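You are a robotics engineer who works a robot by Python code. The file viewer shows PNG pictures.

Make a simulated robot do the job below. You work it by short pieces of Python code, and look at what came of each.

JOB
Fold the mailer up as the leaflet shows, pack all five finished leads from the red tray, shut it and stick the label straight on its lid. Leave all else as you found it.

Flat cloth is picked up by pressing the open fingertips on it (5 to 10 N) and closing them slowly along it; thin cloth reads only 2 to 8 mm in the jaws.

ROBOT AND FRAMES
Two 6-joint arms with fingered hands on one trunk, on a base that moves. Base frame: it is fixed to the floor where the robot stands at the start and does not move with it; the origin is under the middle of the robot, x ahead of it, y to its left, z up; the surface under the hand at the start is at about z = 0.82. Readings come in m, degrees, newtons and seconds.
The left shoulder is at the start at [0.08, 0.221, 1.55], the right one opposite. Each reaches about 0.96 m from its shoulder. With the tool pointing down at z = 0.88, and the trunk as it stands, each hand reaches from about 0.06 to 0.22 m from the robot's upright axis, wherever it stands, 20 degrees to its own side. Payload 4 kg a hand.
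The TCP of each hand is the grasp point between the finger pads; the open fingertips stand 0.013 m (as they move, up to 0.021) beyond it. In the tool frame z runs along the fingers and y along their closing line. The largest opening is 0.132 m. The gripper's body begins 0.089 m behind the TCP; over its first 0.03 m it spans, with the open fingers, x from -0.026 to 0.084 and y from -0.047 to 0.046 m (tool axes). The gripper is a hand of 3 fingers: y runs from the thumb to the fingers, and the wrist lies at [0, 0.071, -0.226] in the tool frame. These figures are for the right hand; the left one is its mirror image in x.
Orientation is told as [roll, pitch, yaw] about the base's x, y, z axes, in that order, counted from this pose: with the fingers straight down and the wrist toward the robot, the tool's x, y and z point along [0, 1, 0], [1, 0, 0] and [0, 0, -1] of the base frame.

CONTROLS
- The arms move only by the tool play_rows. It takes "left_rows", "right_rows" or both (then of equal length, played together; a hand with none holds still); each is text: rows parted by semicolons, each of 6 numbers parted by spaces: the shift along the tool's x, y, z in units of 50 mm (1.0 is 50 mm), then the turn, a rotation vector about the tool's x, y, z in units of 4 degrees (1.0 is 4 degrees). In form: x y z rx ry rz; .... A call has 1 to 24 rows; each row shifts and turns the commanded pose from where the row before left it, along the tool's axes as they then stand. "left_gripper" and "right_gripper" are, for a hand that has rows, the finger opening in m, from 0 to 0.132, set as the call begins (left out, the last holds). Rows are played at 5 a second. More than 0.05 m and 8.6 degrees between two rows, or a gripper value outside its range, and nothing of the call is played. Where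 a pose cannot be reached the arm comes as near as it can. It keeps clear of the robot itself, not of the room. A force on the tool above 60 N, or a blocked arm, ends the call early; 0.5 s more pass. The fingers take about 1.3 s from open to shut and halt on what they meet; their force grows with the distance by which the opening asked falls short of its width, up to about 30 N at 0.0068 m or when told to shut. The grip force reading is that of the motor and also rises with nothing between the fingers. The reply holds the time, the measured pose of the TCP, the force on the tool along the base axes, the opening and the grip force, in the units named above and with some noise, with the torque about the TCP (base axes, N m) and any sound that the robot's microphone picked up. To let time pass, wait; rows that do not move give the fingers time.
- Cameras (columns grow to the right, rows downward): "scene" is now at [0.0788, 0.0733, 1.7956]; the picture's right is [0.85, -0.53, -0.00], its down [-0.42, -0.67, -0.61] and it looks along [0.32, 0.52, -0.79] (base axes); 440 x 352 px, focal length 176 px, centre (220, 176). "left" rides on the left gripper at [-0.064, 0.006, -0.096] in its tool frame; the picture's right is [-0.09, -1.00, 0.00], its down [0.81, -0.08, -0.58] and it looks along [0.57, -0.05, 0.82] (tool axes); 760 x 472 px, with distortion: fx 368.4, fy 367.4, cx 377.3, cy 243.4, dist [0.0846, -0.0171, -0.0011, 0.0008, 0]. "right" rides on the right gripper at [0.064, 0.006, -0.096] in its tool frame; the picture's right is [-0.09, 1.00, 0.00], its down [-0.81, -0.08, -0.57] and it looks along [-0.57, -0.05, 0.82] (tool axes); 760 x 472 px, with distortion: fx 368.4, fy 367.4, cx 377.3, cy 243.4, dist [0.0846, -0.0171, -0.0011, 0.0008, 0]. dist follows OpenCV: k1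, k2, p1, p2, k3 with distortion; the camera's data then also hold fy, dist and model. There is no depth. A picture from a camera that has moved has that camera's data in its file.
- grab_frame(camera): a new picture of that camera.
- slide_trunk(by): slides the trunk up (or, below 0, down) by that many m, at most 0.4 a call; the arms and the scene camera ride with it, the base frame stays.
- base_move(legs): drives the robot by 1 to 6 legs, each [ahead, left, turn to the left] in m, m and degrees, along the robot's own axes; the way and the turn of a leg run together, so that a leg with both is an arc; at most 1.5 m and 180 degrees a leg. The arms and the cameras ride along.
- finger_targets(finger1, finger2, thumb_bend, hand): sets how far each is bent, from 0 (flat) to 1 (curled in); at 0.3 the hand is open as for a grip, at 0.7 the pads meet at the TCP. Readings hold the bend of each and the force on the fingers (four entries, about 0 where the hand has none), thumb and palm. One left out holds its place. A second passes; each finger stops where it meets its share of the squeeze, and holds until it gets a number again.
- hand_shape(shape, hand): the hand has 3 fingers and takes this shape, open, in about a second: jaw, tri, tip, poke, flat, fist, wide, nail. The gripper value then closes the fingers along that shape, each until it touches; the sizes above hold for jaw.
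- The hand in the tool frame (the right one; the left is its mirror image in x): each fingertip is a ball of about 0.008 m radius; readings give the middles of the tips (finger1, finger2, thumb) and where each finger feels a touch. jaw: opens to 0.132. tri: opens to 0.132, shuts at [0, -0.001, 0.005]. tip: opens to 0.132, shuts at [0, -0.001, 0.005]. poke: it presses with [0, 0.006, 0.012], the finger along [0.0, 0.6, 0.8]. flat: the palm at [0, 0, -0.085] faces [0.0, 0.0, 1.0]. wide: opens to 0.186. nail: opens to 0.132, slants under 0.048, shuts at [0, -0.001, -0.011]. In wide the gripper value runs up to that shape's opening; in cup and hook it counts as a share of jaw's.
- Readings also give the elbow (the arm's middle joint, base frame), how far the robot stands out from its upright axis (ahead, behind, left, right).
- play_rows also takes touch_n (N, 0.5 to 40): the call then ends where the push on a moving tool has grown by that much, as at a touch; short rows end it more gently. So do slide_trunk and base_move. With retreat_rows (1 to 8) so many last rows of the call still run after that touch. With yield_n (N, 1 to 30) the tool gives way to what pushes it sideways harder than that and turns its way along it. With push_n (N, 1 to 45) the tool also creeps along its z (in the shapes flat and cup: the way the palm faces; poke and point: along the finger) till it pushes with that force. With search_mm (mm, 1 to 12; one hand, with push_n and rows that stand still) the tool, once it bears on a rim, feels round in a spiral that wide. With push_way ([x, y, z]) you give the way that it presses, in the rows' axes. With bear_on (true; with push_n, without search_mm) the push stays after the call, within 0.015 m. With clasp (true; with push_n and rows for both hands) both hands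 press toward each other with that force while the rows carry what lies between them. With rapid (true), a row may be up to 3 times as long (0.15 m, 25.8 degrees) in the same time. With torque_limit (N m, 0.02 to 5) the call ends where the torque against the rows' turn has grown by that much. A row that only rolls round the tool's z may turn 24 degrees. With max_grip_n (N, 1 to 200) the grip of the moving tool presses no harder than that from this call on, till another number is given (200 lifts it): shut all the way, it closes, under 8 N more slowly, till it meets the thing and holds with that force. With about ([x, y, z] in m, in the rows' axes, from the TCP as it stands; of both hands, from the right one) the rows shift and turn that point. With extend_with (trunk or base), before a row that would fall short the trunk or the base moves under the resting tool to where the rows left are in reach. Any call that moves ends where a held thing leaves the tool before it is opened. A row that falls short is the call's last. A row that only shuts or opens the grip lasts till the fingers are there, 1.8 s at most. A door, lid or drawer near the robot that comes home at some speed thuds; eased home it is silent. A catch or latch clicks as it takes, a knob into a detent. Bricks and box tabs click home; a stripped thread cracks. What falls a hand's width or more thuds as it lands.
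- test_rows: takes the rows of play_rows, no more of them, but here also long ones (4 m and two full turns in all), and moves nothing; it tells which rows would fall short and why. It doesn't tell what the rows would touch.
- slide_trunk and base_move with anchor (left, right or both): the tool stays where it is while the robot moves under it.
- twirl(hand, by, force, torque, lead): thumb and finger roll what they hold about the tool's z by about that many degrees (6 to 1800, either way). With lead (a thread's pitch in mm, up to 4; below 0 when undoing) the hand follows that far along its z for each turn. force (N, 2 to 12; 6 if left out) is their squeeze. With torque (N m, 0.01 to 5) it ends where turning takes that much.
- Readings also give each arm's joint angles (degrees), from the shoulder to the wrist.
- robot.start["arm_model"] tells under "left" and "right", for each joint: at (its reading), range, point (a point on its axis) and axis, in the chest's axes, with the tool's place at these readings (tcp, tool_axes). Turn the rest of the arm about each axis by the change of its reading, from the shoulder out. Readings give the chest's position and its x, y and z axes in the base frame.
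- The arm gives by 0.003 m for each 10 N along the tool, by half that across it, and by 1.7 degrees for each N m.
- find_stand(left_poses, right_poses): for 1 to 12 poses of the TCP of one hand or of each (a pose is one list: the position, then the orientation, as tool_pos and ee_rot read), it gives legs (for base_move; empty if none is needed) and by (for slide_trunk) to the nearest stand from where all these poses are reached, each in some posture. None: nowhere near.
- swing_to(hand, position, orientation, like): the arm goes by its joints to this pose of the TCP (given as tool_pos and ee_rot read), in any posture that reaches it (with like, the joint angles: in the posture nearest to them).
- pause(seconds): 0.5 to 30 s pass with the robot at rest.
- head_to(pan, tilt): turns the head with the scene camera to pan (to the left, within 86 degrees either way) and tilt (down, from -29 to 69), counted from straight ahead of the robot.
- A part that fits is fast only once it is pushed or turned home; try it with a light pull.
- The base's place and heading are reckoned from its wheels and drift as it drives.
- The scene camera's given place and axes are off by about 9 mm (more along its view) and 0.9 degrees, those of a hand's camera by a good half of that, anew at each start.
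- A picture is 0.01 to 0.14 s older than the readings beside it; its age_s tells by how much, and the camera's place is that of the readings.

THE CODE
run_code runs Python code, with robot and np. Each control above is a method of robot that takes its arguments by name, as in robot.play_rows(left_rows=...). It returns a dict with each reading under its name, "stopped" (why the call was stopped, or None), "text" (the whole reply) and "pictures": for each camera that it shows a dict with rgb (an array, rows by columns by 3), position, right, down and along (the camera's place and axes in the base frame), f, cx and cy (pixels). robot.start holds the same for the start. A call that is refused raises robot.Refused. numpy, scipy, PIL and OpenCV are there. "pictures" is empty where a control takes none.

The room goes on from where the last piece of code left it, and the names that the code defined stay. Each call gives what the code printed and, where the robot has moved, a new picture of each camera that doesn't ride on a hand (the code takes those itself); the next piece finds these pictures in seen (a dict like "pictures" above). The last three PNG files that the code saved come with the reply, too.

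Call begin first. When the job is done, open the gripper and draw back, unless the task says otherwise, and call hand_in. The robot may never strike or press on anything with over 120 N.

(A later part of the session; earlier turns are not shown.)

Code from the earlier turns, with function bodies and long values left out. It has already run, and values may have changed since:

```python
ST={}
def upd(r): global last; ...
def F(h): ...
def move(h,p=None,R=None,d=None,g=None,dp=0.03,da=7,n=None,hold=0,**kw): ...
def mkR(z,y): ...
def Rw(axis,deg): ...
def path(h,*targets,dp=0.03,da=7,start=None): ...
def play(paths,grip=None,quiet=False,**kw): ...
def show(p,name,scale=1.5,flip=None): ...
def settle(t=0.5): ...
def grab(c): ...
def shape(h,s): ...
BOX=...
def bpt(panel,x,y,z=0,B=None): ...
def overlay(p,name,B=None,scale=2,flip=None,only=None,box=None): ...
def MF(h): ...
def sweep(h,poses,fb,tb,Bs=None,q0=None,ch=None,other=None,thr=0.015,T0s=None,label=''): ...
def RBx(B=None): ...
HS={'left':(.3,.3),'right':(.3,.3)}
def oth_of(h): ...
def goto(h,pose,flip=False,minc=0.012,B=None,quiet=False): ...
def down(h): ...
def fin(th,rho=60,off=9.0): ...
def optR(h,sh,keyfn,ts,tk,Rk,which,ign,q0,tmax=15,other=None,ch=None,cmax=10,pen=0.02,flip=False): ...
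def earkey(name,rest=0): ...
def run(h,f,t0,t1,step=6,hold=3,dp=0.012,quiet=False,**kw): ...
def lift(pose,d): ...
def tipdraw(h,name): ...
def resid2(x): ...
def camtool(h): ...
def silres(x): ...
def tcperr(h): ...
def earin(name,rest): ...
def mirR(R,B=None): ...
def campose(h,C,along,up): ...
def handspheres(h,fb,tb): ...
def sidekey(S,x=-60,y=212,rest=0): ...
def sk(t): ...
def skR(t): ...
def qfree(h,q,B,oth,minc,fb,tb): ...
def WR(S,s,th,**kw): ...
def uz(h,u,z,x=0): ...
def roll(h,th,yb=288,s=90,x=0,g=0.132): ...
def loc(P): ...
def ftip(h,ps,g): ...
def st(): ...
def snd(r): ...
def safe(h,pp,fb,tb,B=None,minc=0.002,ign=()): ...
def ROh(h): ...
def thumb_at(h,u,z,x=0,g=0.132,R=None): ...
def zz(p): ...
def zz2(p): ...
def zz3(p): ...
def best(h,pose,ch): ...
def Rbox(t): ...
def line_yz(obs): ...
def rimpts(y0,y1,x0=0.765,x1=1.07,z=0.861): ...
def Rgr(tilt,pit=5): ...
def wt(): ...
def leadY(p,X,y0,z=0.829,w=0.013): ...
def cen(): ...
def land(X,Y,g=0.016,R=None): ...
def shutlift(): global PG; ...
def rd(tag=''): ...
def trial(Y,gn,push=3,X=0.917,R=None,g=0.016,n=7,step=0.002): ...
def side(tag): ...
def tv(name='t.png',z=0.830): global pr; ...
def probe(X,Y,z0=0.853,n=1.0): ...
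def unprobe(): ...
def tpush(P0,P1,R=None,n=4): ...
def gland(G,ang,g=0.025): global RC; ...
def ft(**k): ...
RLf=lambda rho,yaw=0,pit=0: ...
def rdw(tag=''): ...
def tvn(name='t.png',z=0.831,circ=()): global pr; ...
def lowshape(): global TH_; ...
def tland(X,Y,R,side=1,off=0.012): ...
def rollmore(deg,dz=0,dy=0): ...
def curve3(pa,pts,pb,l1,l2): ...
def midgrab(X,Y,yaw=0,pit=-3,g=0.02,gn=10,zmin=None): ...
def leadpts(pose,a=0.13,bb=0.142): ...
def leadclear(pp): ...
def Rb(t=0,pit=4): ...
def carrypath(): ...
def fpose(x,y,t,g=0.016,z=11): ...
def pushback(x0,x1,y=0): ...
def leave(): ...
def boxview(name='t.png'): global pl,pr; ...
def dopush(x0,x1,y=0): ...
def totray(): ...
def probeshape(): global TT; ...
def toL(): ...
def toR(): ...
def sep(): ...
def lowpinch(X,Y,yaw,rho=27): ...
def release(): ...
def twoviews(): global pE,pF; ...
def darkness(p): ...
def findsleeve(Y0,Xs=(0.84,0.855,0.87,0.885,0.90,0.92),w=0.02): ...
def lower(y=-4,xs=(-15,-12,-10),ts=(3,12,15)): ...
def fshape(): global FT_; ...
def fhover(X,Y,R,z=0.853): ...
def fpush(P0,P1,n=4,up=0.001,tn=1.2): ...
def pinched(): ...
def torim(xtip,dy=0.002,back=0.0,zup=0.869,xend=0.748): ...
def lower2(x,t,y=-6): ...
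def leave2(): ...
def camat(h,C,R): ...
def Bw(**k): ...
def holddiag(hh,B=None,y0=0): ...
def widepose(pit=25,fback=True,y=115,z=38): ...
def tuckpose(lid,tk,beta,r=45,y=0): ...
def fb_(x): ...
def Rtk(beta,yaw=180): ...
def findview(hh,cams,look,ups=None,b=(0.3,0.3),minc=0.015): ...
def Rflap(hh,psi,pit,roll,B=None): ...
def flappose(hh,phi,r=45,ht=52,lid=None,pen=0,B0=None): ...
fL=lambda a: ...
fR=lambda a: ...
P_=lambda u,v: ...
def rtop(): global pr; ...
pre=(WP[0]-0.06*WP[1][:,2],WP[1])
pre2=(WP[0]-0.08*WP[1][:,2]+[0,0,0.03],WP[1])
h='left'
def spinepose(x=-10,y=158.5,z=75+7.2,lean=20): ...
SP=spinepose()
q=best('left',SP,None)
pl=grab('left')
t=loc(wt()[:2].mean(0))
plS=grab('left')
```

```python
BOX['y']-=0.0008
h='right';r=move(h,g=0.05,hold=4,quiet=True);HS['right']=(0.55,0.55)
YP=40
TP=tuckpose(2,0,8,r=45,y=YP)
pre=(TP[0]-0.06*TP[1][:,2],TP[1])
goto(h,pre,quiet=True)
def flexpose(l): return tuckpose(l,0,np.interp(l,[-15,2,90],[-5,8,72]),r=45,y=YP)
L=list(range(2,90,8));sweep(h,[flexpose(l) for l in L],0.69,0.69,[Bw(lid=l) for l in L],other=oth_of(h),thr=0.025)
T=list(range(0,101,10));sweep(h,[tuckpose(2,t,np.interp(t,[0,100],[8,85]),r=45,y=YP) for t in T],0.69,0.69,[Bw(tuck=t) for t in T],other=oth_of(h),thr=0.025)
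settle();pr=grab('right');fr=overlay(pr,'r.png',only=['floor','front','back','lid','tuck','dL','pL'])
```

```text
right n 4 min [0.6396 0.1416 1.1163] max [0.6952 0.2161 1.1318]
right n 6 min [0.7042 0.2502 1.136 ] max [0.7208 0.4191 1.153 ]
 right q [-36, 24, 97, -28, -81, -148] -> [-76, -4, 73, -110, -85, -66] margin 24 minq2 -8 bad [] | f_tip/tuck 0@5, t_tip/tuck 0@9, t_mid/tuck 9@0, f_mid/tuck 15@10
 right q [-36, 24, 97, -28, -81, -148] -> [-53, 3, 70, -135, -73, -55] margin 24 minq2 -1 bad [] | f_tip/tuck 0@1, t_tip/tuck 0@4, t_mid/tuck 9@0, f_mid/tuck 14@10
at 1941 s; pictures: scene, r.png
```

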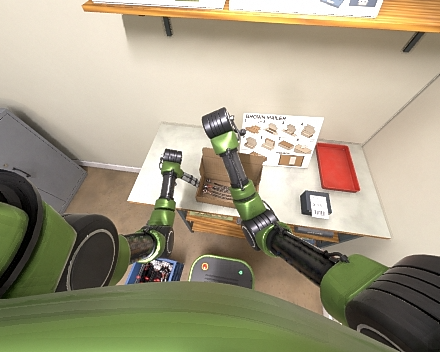

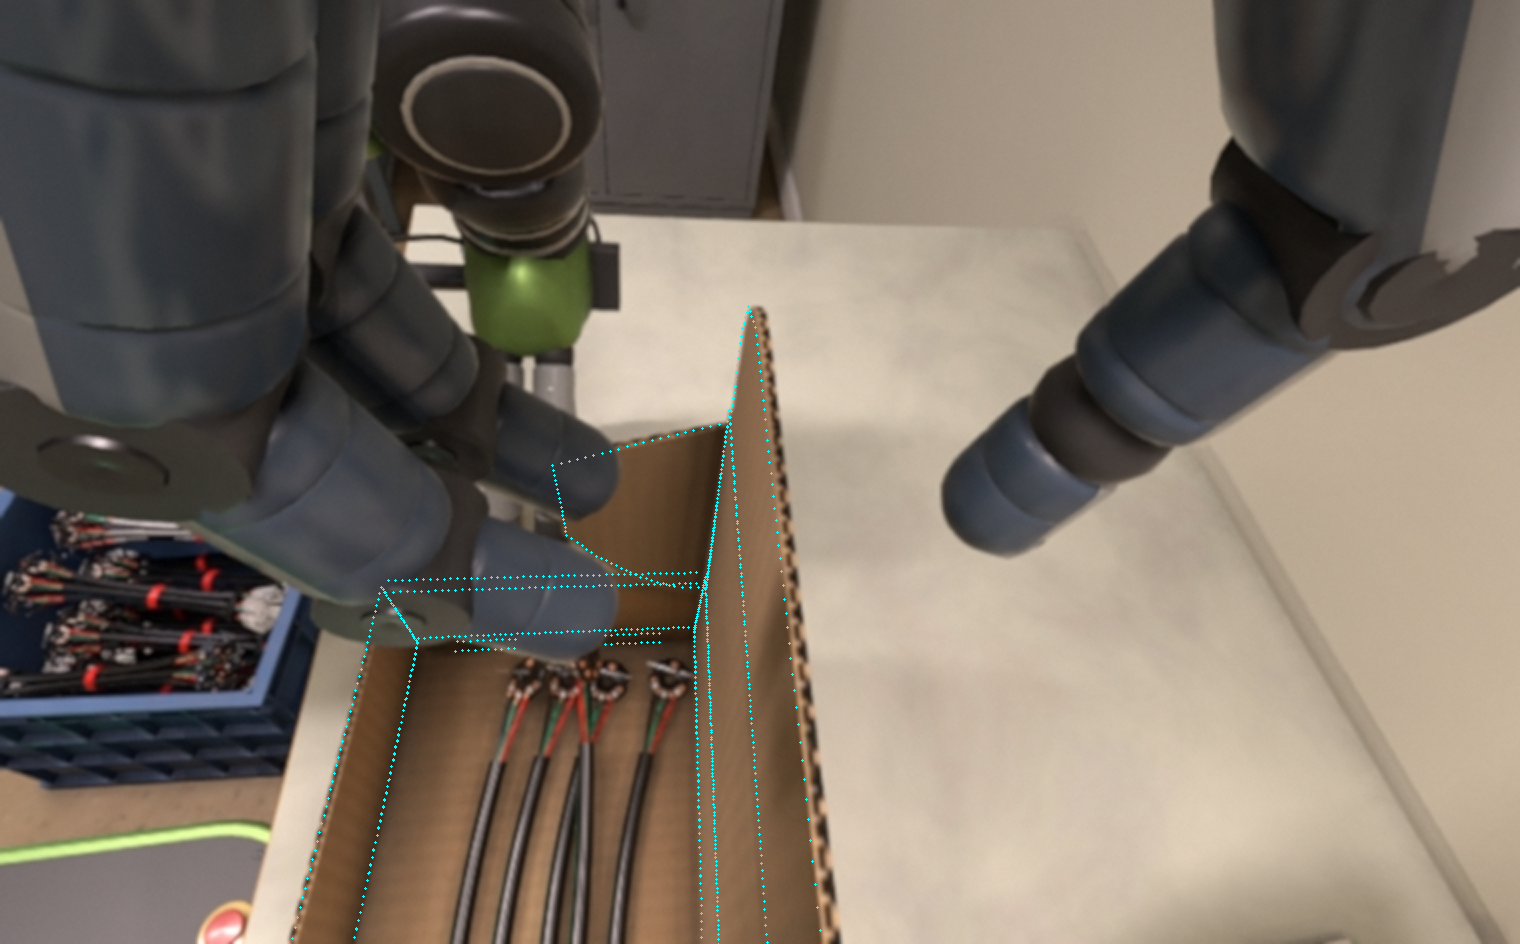

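```python
BOX['lid']=1.5
r=move(h,*flexpose(1.5),dp=0.012,hold=1,touch_n=3,quiet=True)
r=move(h,g=0.012,hold=4,quiet=True);HS['right']=(0.67,0.67);st()
a0=1.5
for a in (20,40,55):
    r=run(h,flexpose,a0,a,step=3,hold=5,dp=0.014,touch_n=6,quiet=True);a0=a
    if r['stopped']: break
st()
pr=grab('right');fr=overlay(pr,'r.png',Bw(lid=a0),only=['floor','front','back','lid','tuck','dL','pL'])
pl=grab('left');overlay(pl,'l.png',Bw(lid=a0),only=['floor','pL','sL','dL','lid'])
```

```text
tcp [ 75.7  39.1 268.9] f [ 62.5  27.9 262.4] [ 62.   51.3 262.3] t [ 91.7  39.  267.4] F [-0.3 -0.6  0.6] ff [0.1, 0.0, 0.0, 0.1, 0.0, 0.0] gap 0.0126 M [-0.04, -0.01, 0.01] []
mean [-0.16  3.34 15.5 ] [ 1.43 -0.63  0.21]
mean [ 0.33  3.67 16.08] [ 0.48 -0.01  2.11]
mean [ 0.42  3.67 15.8 ] [1.22 0.34 1.28]
tcp [-81.6  39.3 190.3] f [-87.8  28.  177. ] [-88.1  51.4 176.5] t [-68.2  39.2 199.1] F [ 1.6 -0.1 -0.3] ff [0.0, 0.0, 0.0, 0.0, 1.3, 0.0] gap 0.0132 M [0.01, -0.03, 0.0] []
at 1958 s; pictures: scene, r.png, l.png
```

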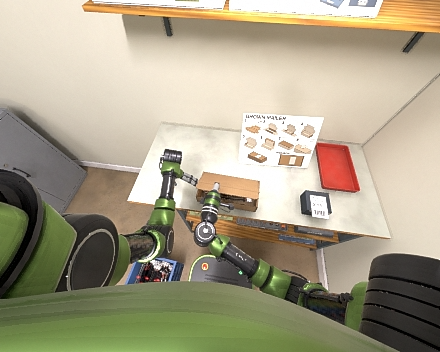

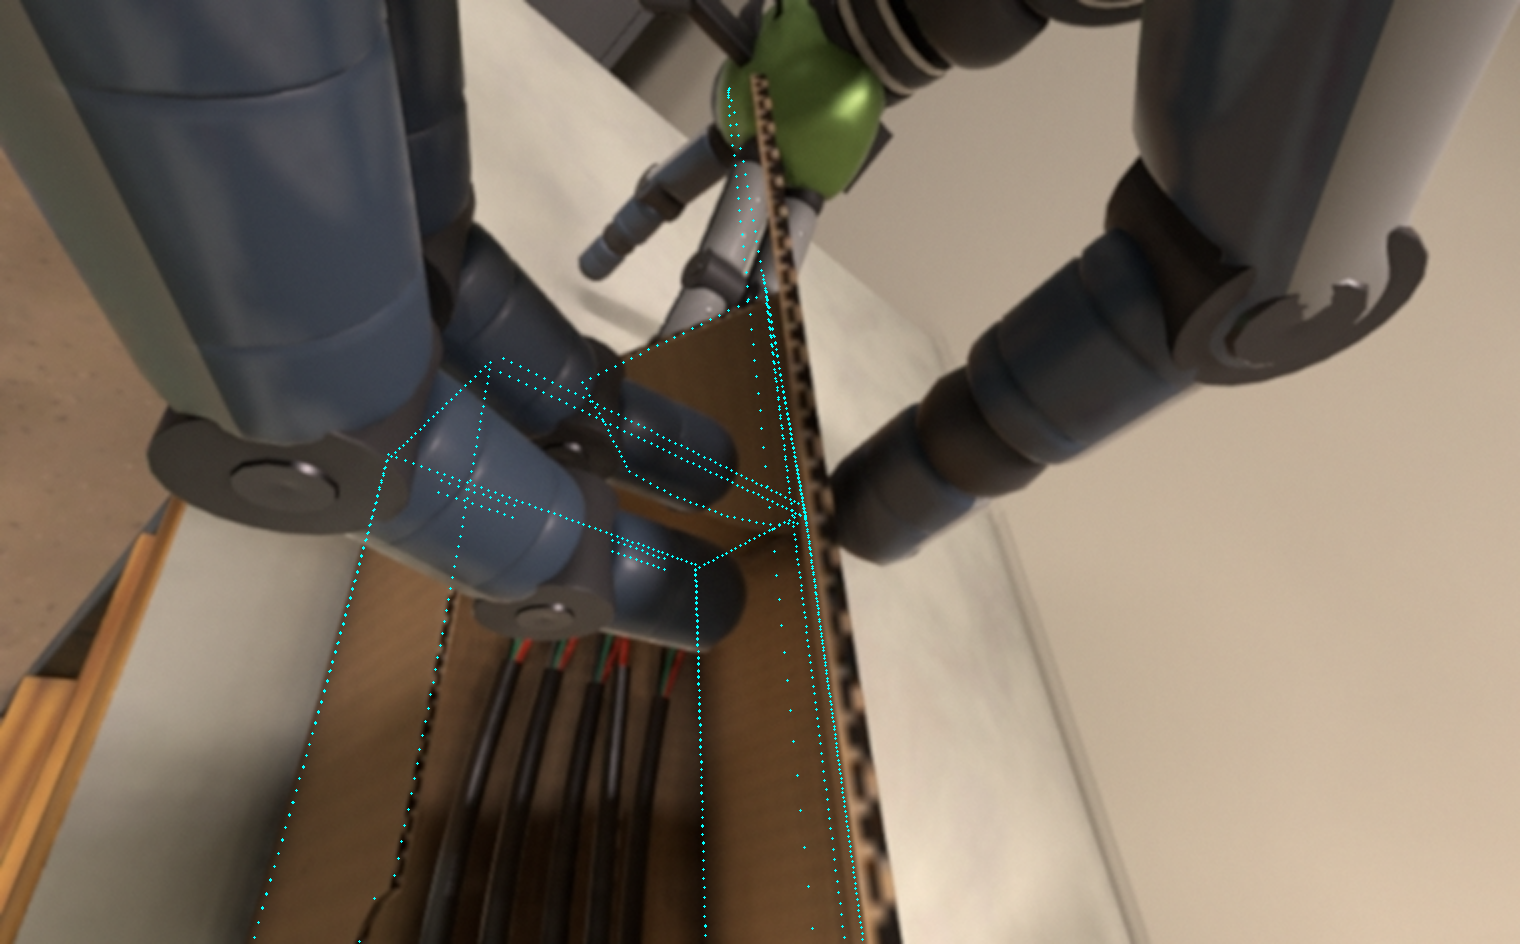

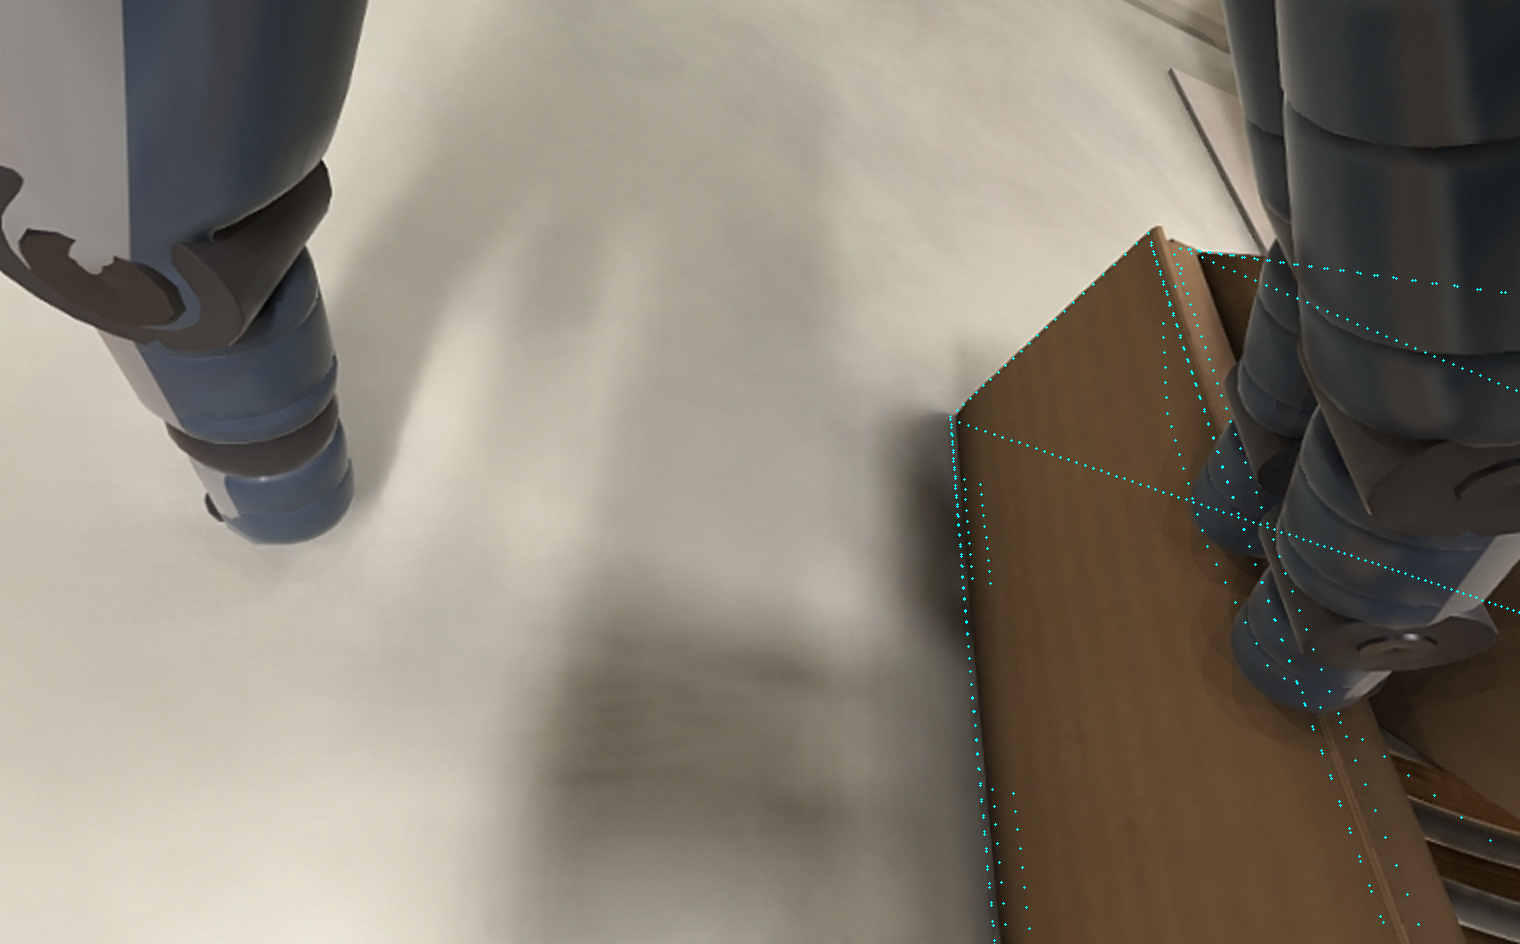

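```python
def lst():
    global h
    h0=h;h='left';st();print([None if x is None else loc(ST[h][0]+ST[h][1]@np.array(x)) for x in last.get('left_touch') or []],last['left_bend']);h=h0
lst()
```

```text
tcp [ -8.5 230.6  52.3] f [-20.8 159.5  74.7] [  2.3 160.3  75.4] t [ -8.3 298.5  20.3] F [ 0.4  4.3 15.7] ff [12.9, 4.0, 0.0, 0.1, 0.1, 0.0] gap 0.1317 M [-1.31, -0.2, -0.07] []
[array([-20.9, 151. ,  73.3]), array([  1.4, 152.5,  72.2]), None] [0.3, 0.3, 0.3]
at 1958 s; pictures: none, as the robot has not moved
```

```python
r=run(h,flexpose,55,84,step=3,hold=3,dp=0.014,touch_n=4,quiet=True);st();lst()
h='left';r=move(h,d=RBx(BOX)@[0,0.004,0.018],dp=0.005,quiet=True);h='right'
pr=grab('right');fr=overlay(pr,'r.png',Bw(lid=82,tuck=5),only=['floor','front','back','lid','tuck','dL','pL'])
pl=grab('left');overlay(pl,'l.png',Bw(lid=82),only=['floor','pL','sL','dL','lid'])
```

```text
mean [ 0.33  5.27 15.35] [ 0.1  -0.84  1.21]
tcp [-119.3   40.2   97.1] f [-120.3   28.9   82.4] [-120.3   52.3   81.8] t [-109.2   40.8  108.9] F [-0.6 -1.4  0.8] ff [0.0, 0.0, 0.1, 0.0, 1.2, 0.0] gap 0.0107 M [0.03, -0.01, -0.01] []
tcp [ -8.3 231.6  53.4] f [-21.6 162.8  75.6] [  4.2 160.3  75.4] t [ -8.4 299.7  21.6] F [ 1.2  5.3 15.5] ff [11.3, 5.2, 0.0, 0.1, 0.0, 0.0] gap 0.1315 M [-1.32, -0.16, -0.02] []
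[array([-24.6, 153.9,  73.2]), array([  2.4, 152.5,  74.1]), None] [0.31, 0.3, 0.3]
at 1965 s; pictures: scene, r.png, l.png
```

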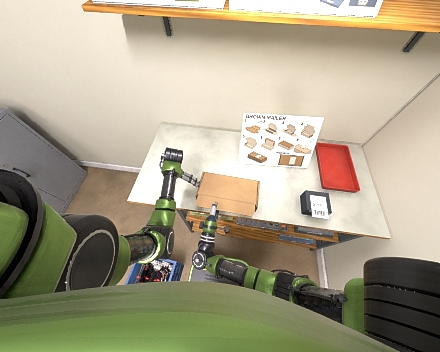

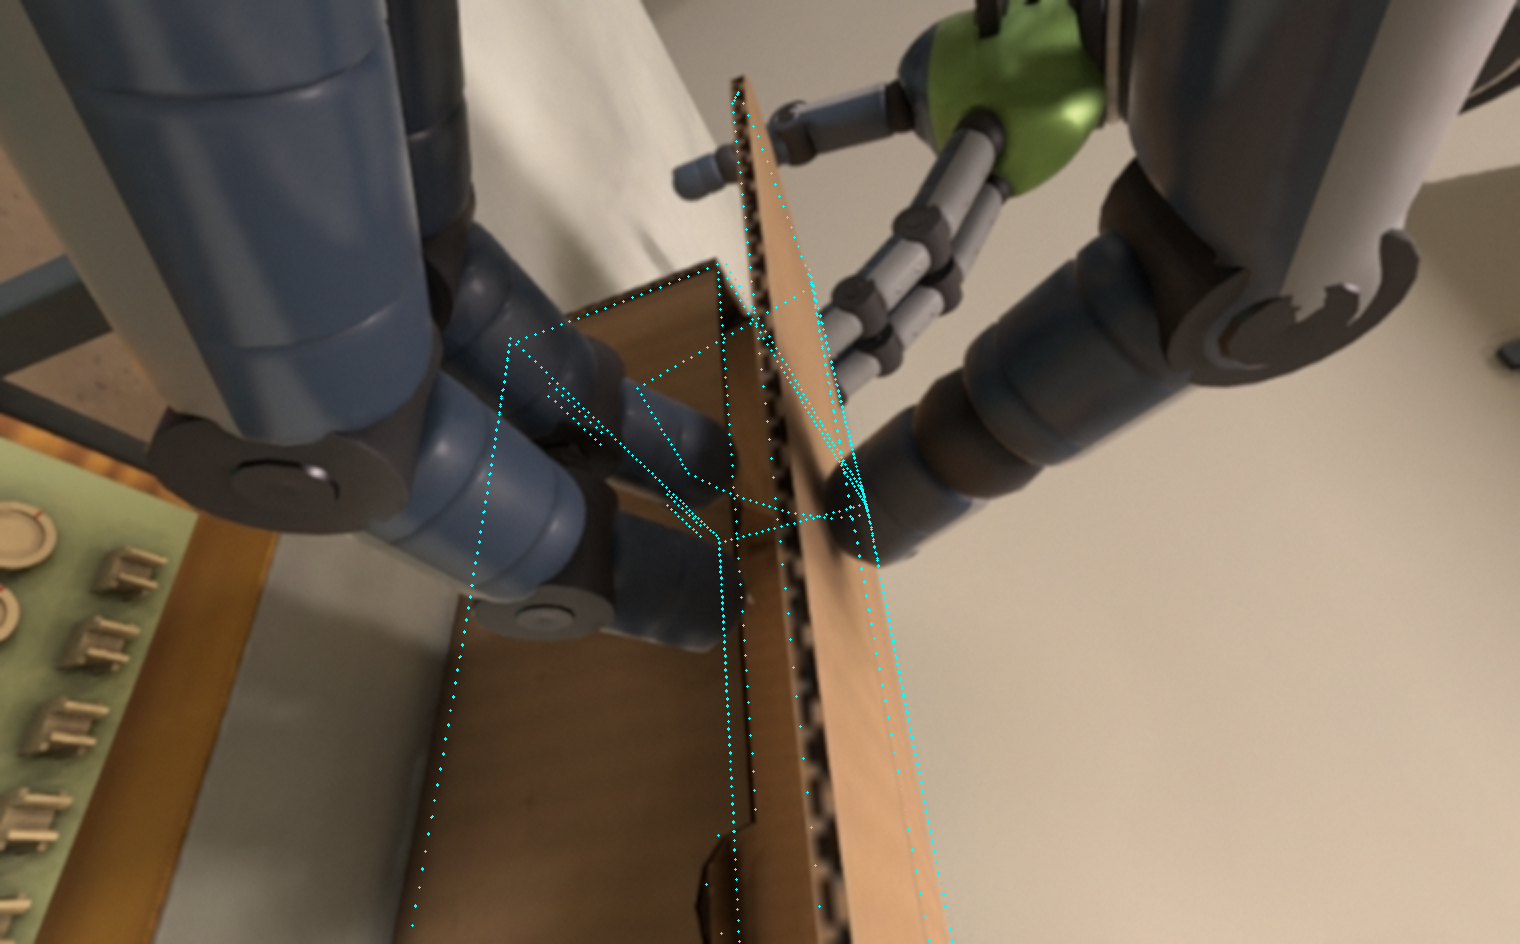

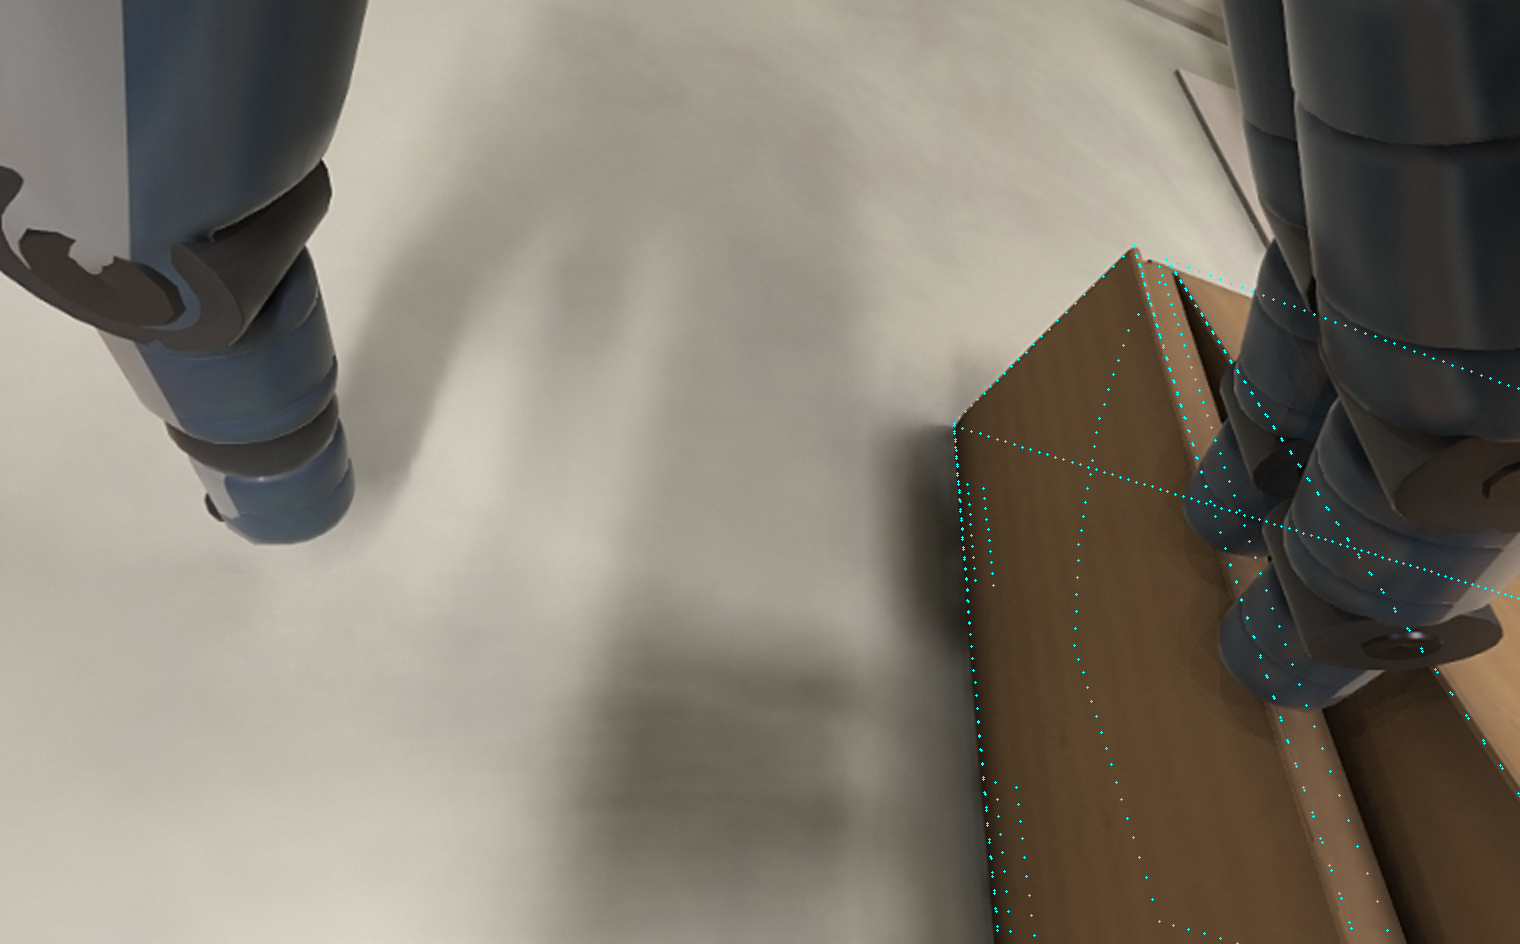

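```python
lst()
h='left';r=move(h,d=RBx(BOX)@[0,0.004,0.02],dp=0.01,quiet=True);h='right';lst()
r=run(h,flexpose,84,90,step=1,hold=3,dp=0.004,touch_n=3,quiet=True);st()
for i in range(5):
    r=settle(4);print(i,MF('right') if 'right_mean force' in last else F('right'),last['right_finger forces'])
pr=grab('right');fr=overlay(pr,'r.png',Bw(lid=88,tuck=5),only=['floor','front','back','lid','tuck','dL','pL'])
```

```text
tcp [ -9.2 232.3  63.5] f [-20.8 161.4  82.2] [  2.6 161.7  83.2] t [ -9.4 301.5  34.4] F [ 0.8 -0.5  0.5] ff [0.1, 0.1, 0.0, 0.0, 0.1, 0.1] gap 0.1317 M [-0.02, -0.01, 0.02] []
[] [0.31, 0.31, 0.3]
tcp [ -9.1 234.   84.4] f [-20.7 162.5 104.6] [  2.7 162.6 104. ] t [ -9.3 303.3  55.3] F [-0.7 -0.   0. ] ff [0.0, 0.0, 0.1, 0.0, 0.0, 0.0] gap 0.1318 M [-0.03, 0.01, 0.01] []
[] [0.3, 0.3, 0.3]
mean [-0.15 -0.21  0.2 ] [-0.47  0.51  1.08]
tcp [-119.1   40.2   77.8] f [-119.1   29.2   63. ] [-119.1   52.6   62.6] t [-110.4   40.2   92.3] F [-0.2  0.2  1.1] ff [0.0, 0.0, 0.0, 0.1, 1.1, 0.1] gap 0.0128 M [-0.02, -0.01, 0.01] []
0 [0.09 0.31 0.95] [0.1, 0.1, 0.0, 0.0, 1.0, 0.0]
1 [0.07 0.18 0.73] [0.1, 0.0, 0.1, 0.0, 0.8, 0.1]
2 [ 0.1  -0.08  0.84] [0.0, 0.0, 0.0, 0.0, 0.8, 0.1]
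3 [ 0.18 -0.06  0.84] [0.1, 0.0, 0.0, 0.0, 0.7, 0.1]
4 [ 0.09 -0.13  0.62] [0.0, 0.1, 0.0, 0.0, 0.7, 0.0]
at 1988 s; pictures: scene, r.png
```

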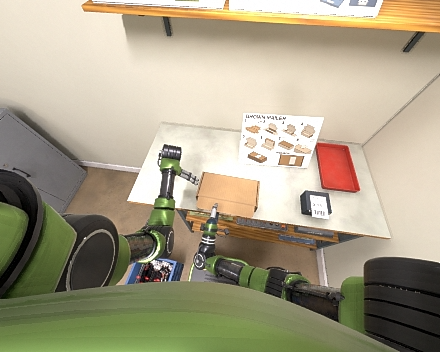

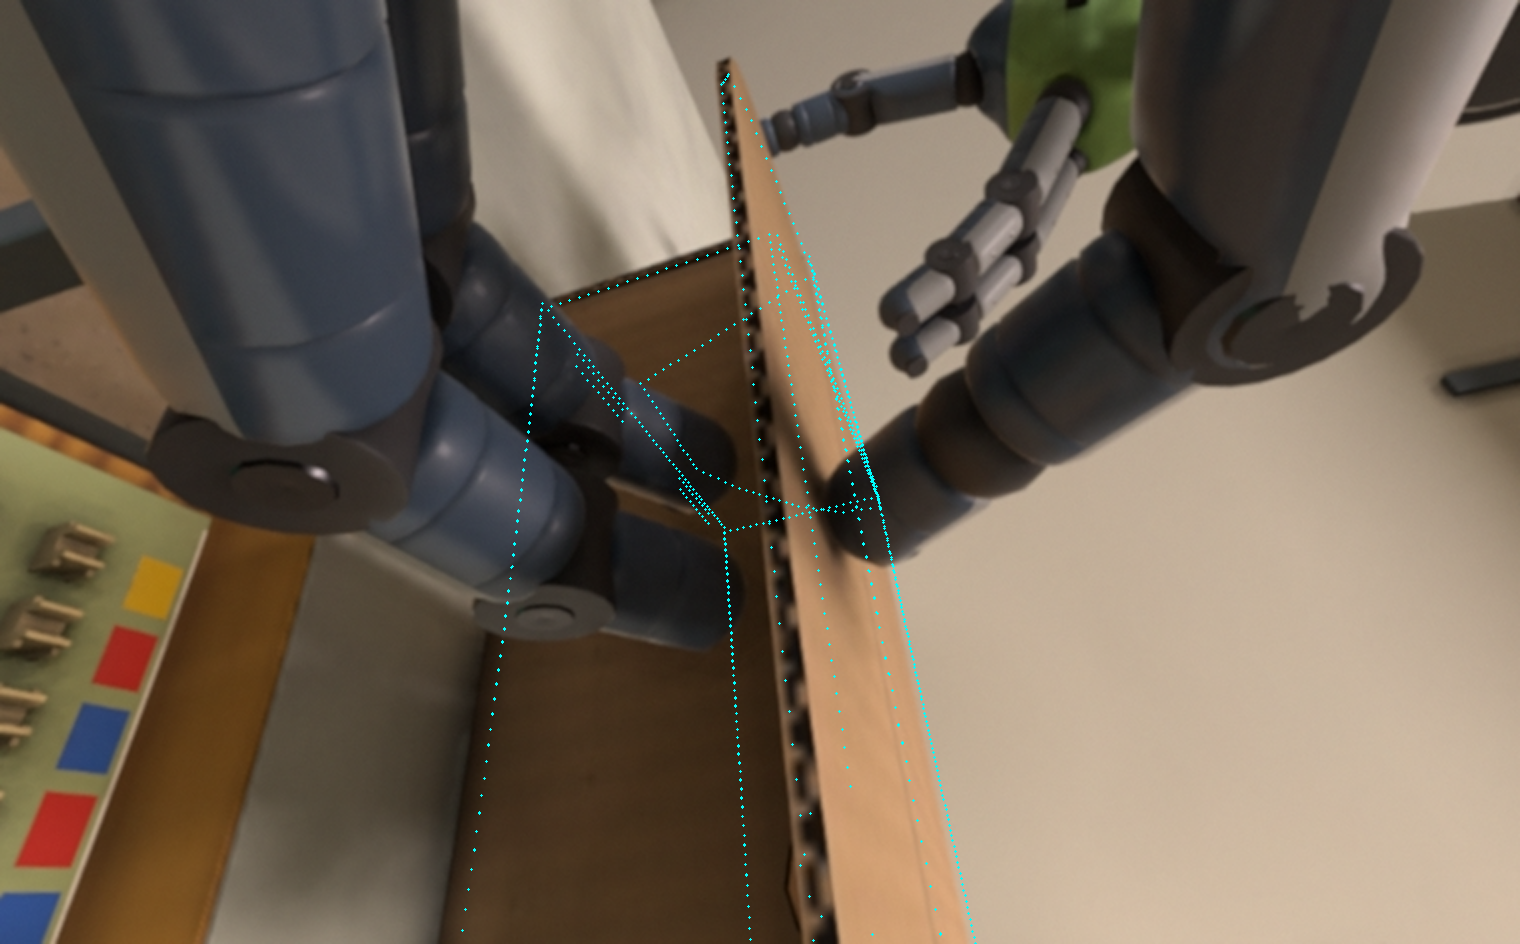

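```python
r=run(h,flexpose,90,92,step=1,hold=3,dp=0.004,touch_n=2,quiet=True);st()
for i in range(6):
    fs=[]
    r=settle(8);m=MF('right')
    for k in range(4): settle(0.5);fs.append(last['right_finger forces'][4])
    print(i,m,np.mean(fs))
```

```text
mean [-0.01 -0.39  0.01] [-0.65 -0.15  0.79]
tcp [-117.4   39.3   72.5] f [-117.3   28.1   57.8] [-117.3   51.5   57.2] t [-109.3   38.9   85.5] F [-0.9 -0.5  1.5] ff [0.1, 0.0, 0.1, 0.1, 1.0, 0.1] gap 0.0117 M [0.01, -0.05, 0.02] []
0 [0.02 0.14 0.76] 0.75
1 [-0.02  0.06  0.69] 0.6749999999999999
2 [ 0.19 -0.06  0.7 ] 0.7250000000000001
3 [ 0.01 -0.01  0.72] 0.8250000000000001
4 [-0.09  0.01  0.72] 0.7
5 [-0.05  0.04  0.7 ] 0.7
at 2049 s; pictures: scene
```

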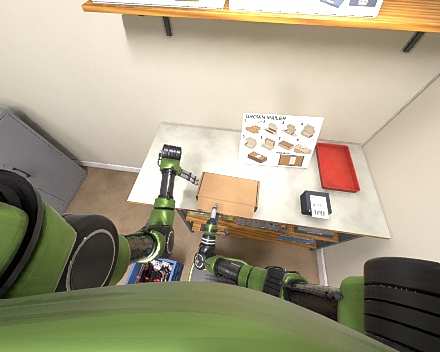

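```python
BOX.update(lid=89,tuck=6)
def spine2(lean=14,yt=157,yf=156,g=0.118):
    hs=g/2+0.008;f=np.array([0.012,hs,0.005]);t=np.array([0,-hs-0.001,0.004])
    from scipy.optimize import fsolve
    def Rf(v): return RBx(BOX)@Rw([0,0,1],v[0])@Rw([0,1,0],v[1])@Rw([1,0,0],-lean)@mkR([0,0,-1],[-1,0,0])
    def e(v):
        d=RBx(BOX).T@Rf(v)@(f-t)*1000;return [d[1]-(yf-yt),d[2]+1.2]
    R=Rf(fsolve(e,[0,0]));return bpt('floor',0,(yt+yf)/2,73.5+7.8)-R@(f+t)/2,R
SP=spine2();print([loc(SP[0]+SP[1]@np.array(t)) for t in ([.012,.067,.005],[-.012,.067,.005],[0,-.068,.004])])
q=best('left',SP,None);print(fb_(q))
for l in (2,45,70,89): sweep('left',[SP],0.34,0.34,Bw(lid=l),q0=q[0],thr=0.012,other=oth_of('left'))
h='left';r=move(h,d=[0,0.02,0.05],g=0.118,quiet=True);HS['left']=(0.34,0.34)
goto(h,(SP[0]+[0,0.015,0.06],SP[1]),quiet=True)
r=move(h,SP[0]+[0,0.002,0.015],SP[1],hold=2,quiet=True);st()
pl=grab('left');fl=overlay(pl,'l.png',only=['floor','front','back','pL','sL','lid','tuck'])
```

```text
[array([-67.8, 156. ,  80.7]), array([-65.8, 179.2,  74.9]), array([ 67.8, 157. ,  81.9])]
[6, -2, 100, 22, -60, 168]/4
 left q [6, -2, 100, 22, -60, 168] -> [6, -2, 100, 22, -60, 168] margin 4 minq2 -2 bad [] | f_tip/sL -2@0, f_tip/pL -2@0, t_tip/sL 0@0, t_tip/pL 0@0, f_tip/iL 0@0, t_tip/dL 2@0, t_tip/iL 2@0, f_tip/eFL 3@0, box/dL 3@0, f_tip/front 3@0, t_tip/eBL 4@0, t_tip/back 5@0, t_tip/lid 5@0, t_mid/dL 7@0, t_mid/lid 10@0
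 left q [6, -2, 100, 22, -60, 168] -> [6, -2, 100, 22, -60, 168] margin 4 minq2 -2 bad [] | f_tip/sL -2@0, f_tip/pL -2@0, t_tip/sL 0@0, t_tip/pL 0@0, f_tip/iL 0@0, t_tip/lid 1@0, t_tip/dL 1@0, t_tip/iL 2@0, f_tip/eFL 3@0, f_tip/front 3@0, t_tip/eBL 4@0, t_tip/back 5@0, box/lid 6@0, box/dL 8@0, t_mid/dL 9@0, t_mid/lid 9@0, box/tuck 9@0
 left q [6, -2, 100, 22, -60, 168] -> [6, -2, 100, 22, -60, 168] margin 4 minq2 -2 bad [] | f_tip/sL -2@0, f_tip/pL -2@0, t_tip/sL 0@0, t_tip/pL 0@0, f_tip/iL 0@0, t_tip/iL 2@0, t_tip/lid 2@0, t_tip/dL 2@0, f_tip/eFL 3@0, f_tip/front 3@0, t_tip/eBL 4@0, t_tip/back 5@0, f_tip/dL 8@0, f_mid/lid 10@0, f_prox/lid 12@0
 left q [6, -2, 100, 22, -60, 168] -> [6, -2, 100, 22, -60, 168] margin 4 minq2 -2 bad [] | f_tip/sL -2@0, f_tip/pL -2@0, t_tip/sL 0@0, t_tip/pL 0@0, f_tip/iL 0@0, f_tip/lid 1@0, f_tip/dL 1@0, t_tip/iL 2@0, f_tip/eFL 3@0, f_tip/front 3@0, t_tip/eBL 4@0, t_tip/lid 4@0, t_tip/dL 4@0, t_tip/back 5@0, f_tip/tuck 6@0
left n 45 min [0.6596 0.5612 0.9577] max [0.7767 0.7123 1.0137]
tcp [  0.5 166.3 102. ] f [-65.4 182.2  92. ] [-67.1 158.6  98.4] t [ 68.7 160.2  99.5] F [-0.1  0.2  0. ] ff [0.0, 0.0, 0.0, 0.0, 0.0, 0.0] gap 0.1177 M [-0.03, -0.01, -0.02] []
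at 2063 s; pictures: scene, l.png
```

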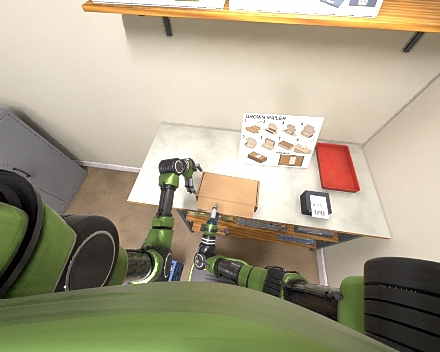

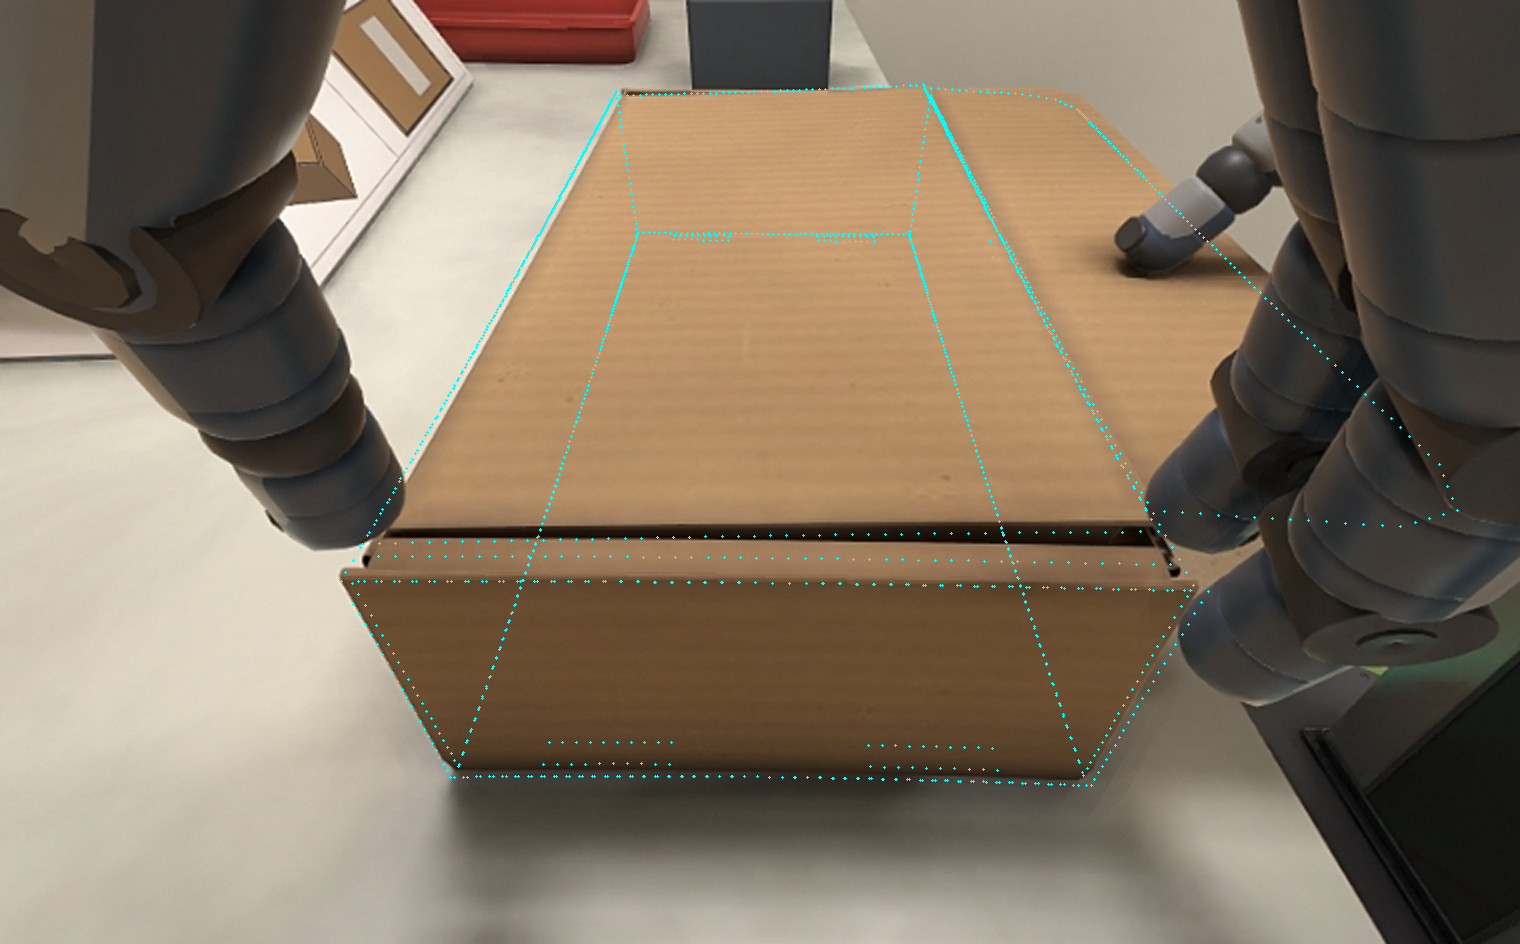

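```python
BOX['y']-=0.0015
SP=spine2(lean=18,yt=156.3,yf=155.3)
q=best('left',SP,None);print(fb_(q))
for l in (2,45): sweep('left',[SP],0.34,0.34,Bw(lid=l),q0=q[0],thr=0.012,other=oth_of('left'))
def lhold(n=12):
    global h
    h='left'
    r=move(h,SP[0]+[0,0,0.008],SP[1],dp=0.006,hold=2,quiet=True)
    t=loc((wt()[1]+wt()[2])/2);print(t)
    r=move(h,d=RBx(BOX)@[-t[0]/1000,(155.8-t[1])/1000,-0.013],dp=0.002,touch_n=1.5,quiet=True);lst()
    r=move(h,hold=7,push_n=n,bear_on=True,push_way=down(h),quiet=True);lst();h='right'
lhold()
pl=grab('left');show(pl,'l.png',2)
```

```text
[8, -2, 99, 27, -61, 166]/6
 left q [8, -2, 99, 27, -61, 166] -> [8, -2, 99, 27, -61, 166] margin 6 minq2 -2 bad [] | f_tip/sL -2@0, f_tip/pL -1@0, t_tip/sL 0@0, t_tip/pL 0@0, f_tip/iL 0@0, t_tip/dL 1@0, t_tip/iL 1@0, f_tip/eFL 3@0, f_tip/front 3@0, t_tip/eBL 3@0, t_tip/lid 5@0, t_tip/back 5@0, t_mid/dL 7@0, box/dL 8@0, t_mid/lid 11@0
 left q [8, -2, 99, 27, -61, 166] -> [8, -2, 99, 27, -61, 166] margin 6 minq2 -2 bad [] | f_tip/sL -2@0, f_tip/pL -1@0, t_tip/sL 0@0, t_tip/pL 0@0, f_tip/iL 0@0, t_tip/lid 1@0, t_tip/dL 1@0, t_tip/iL 1@0, f_tip/eFL 3@0, f_tip/front 3@0, t_tip/eBL 3@0, t_tip/back 5@0, t_mid/dL 9@0, t_mid/lid 9@0, box/lid 10@0, box/dL 12@0
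[ -1.6 152.5  87. ]
!! stopped in row 6 (left hand): the force on the tool changed by as much as was asked; the commanded pose now lies on the row's line, as far along as the tool got
tcp [  0.7 162.9  84.7] f [-65.2 178.2  74.1] [-67.  155.1  82.1] t [ 70.5 156.3  83.1] F [-0.  -1.1 -0.3] ff [0.0, 0.0, 0.1, 0.1, 0.1, 0.0] gap 0.1185 M [0.04, 0.02, 0.01] []
[] [0.34, 0.34, 0.34]
tcp [  1.9 162.9  81.5] f [-64.  177.9  70.9] [-67.8 154.2  78.9] t [ 69.9 156.8  79.4] F [-0.5 -0.6 13.1] ff [0.0, 9.1, 0.0, 0.0, 4.0, 0.0] gap 0.1179 M [-0.16, 0.35, 0.04] []
[None, array([-71.6, 156.9,  71.6]), array([ 70.2, 155. ,  72.9])] [0.34, 0.33, 0.35]
at 2067 s; pictures: scene, l.png
```

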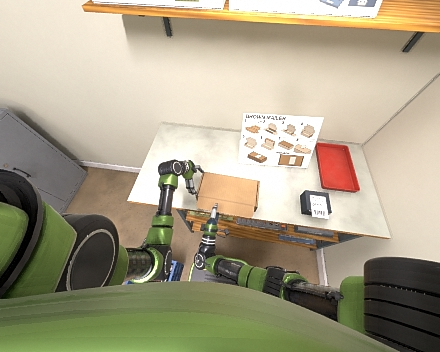

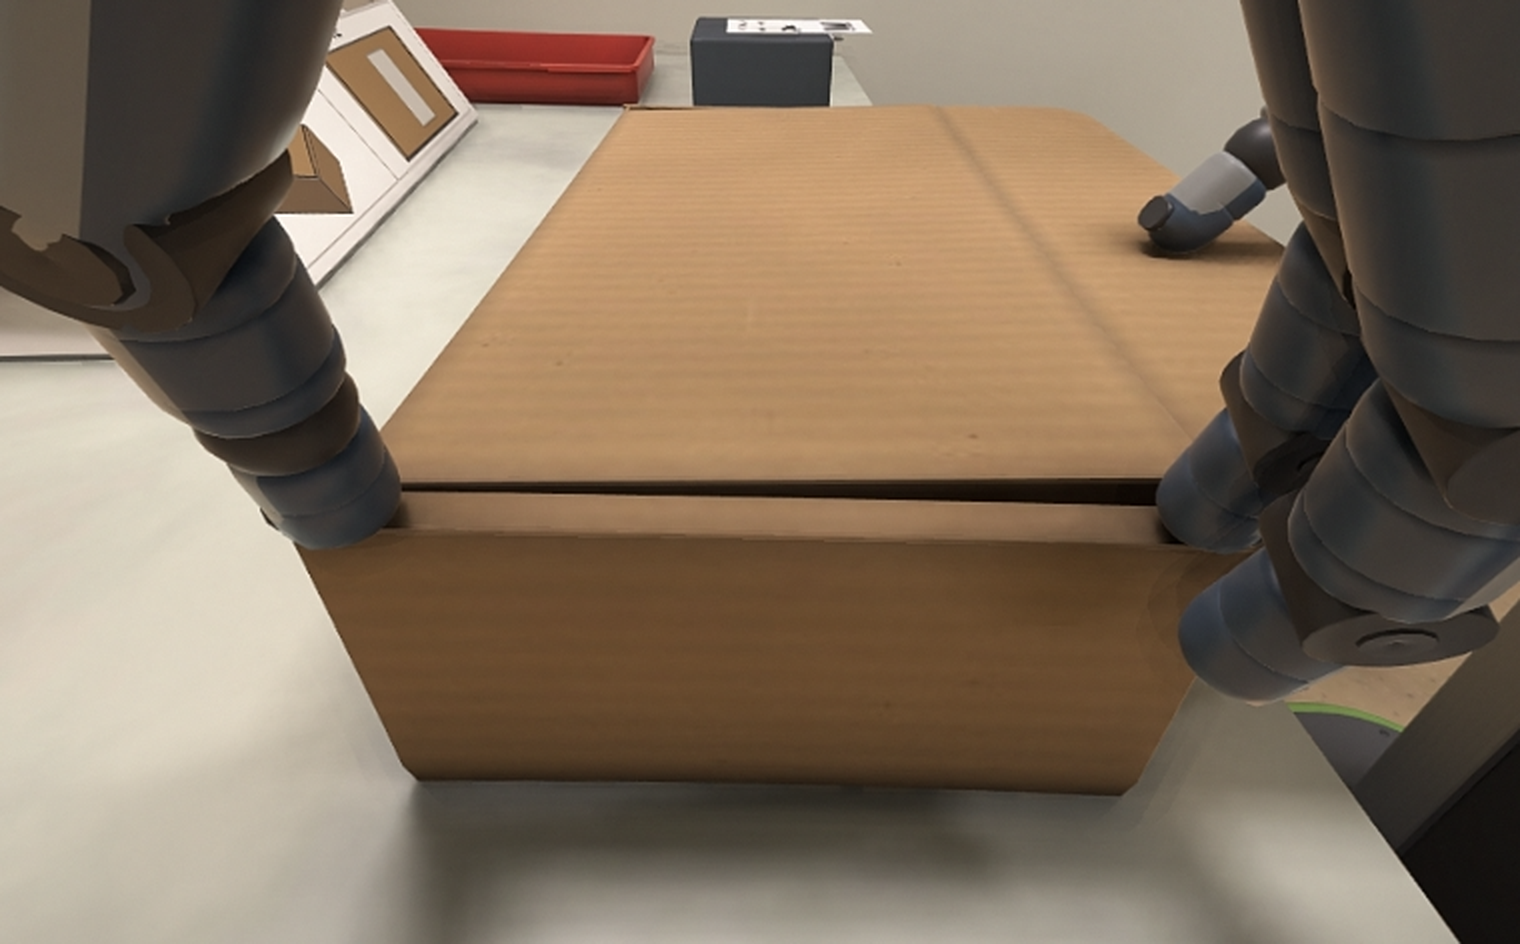

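```python
h='right';a0=92
for a in (80,70,60,45,25,0):
    r=run(h,flexpose,a0,a,step=3,hold=4,dp=0.014,touch_n=5,quiet=True);a0=a
    print(a,last['right_finger forces'],np.linalg.norm(MF('right')).round(2))
    if r['stopped']: break
st();lst()
pl=grab('left');show(pl,'l.png',1.5);pr=grab('right');fr=overlay(pr,'r.png',Bw(lid=a0,tuck=0),only=['floor','front','back','lid','tuck','dL','pL'])
```

```text
mean [-2.06  1.24 11.53] [-0.47 -0.01  0.36]
80 [0.1, 0.0, 0.0, 0.0, 0.4, 0.0] 0.59
mean [-2.43  1.35 12.47] [ 0.3   0.24 -0.25]
70 [0.0, 0.0, 0.1, 0.1, 0.1, 0.0] 0.46
mean [-3.59  1.06 12.6 ] [-0.14  0.06 -0.16]
60 [0.2, 0.3, 0.0, 0.0, 0.0, 0.1] 0.22
mean [-3.18  0.87 12.54] [-0.21 -0.09 -0.91]
45 [0.3, 0.6, 0.0, 0.0, 0.1, 0.0] 0.94
mean [-4.44  1.09 12.51] [-0.72 -0.26 -0.29]
25 [0.3, 0.5, 0.1, 0.0, 0.0, 0.1] 0.82
mean [-3.23  1.2  11.19] [-1.02  0.04 -0.34]
0 [0.5, 0.2, 0.0, 0.0, 0.0, 0.1] 1.08
tcp [ 80.   40.4 269.9] f [ 66.8  28.  262.8] [ 67.4  52.3 262.1] t [ 95.1  40.7 268.6] F [-0.3  1.2  0.9] ff [0.5, 0.2, 0.0, 0.0, 0.0, 0.1] gap 0.0109 M [0.01, -0.01, -0.01] []
tcp [  1.5 160.8  82.6] f [-64.5 176.   72.6] [-65.7 151.8  80.3] t [ 69.5 154.4  79.9] F [-4.1  1.3 11.7] ff [0.0, 11.2, 0.0, 0.1, 4.2, 0.0] gap 0.1169 M [-0.18, 0.31, 0.07] []
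[None, array([-70.4, 153.7,  70.5]), array([ 71.2, 152. ,  73.2])] [0.34, 0.35, 0.35]
at 2086 s; pictures: scene, l.png, r.png
```

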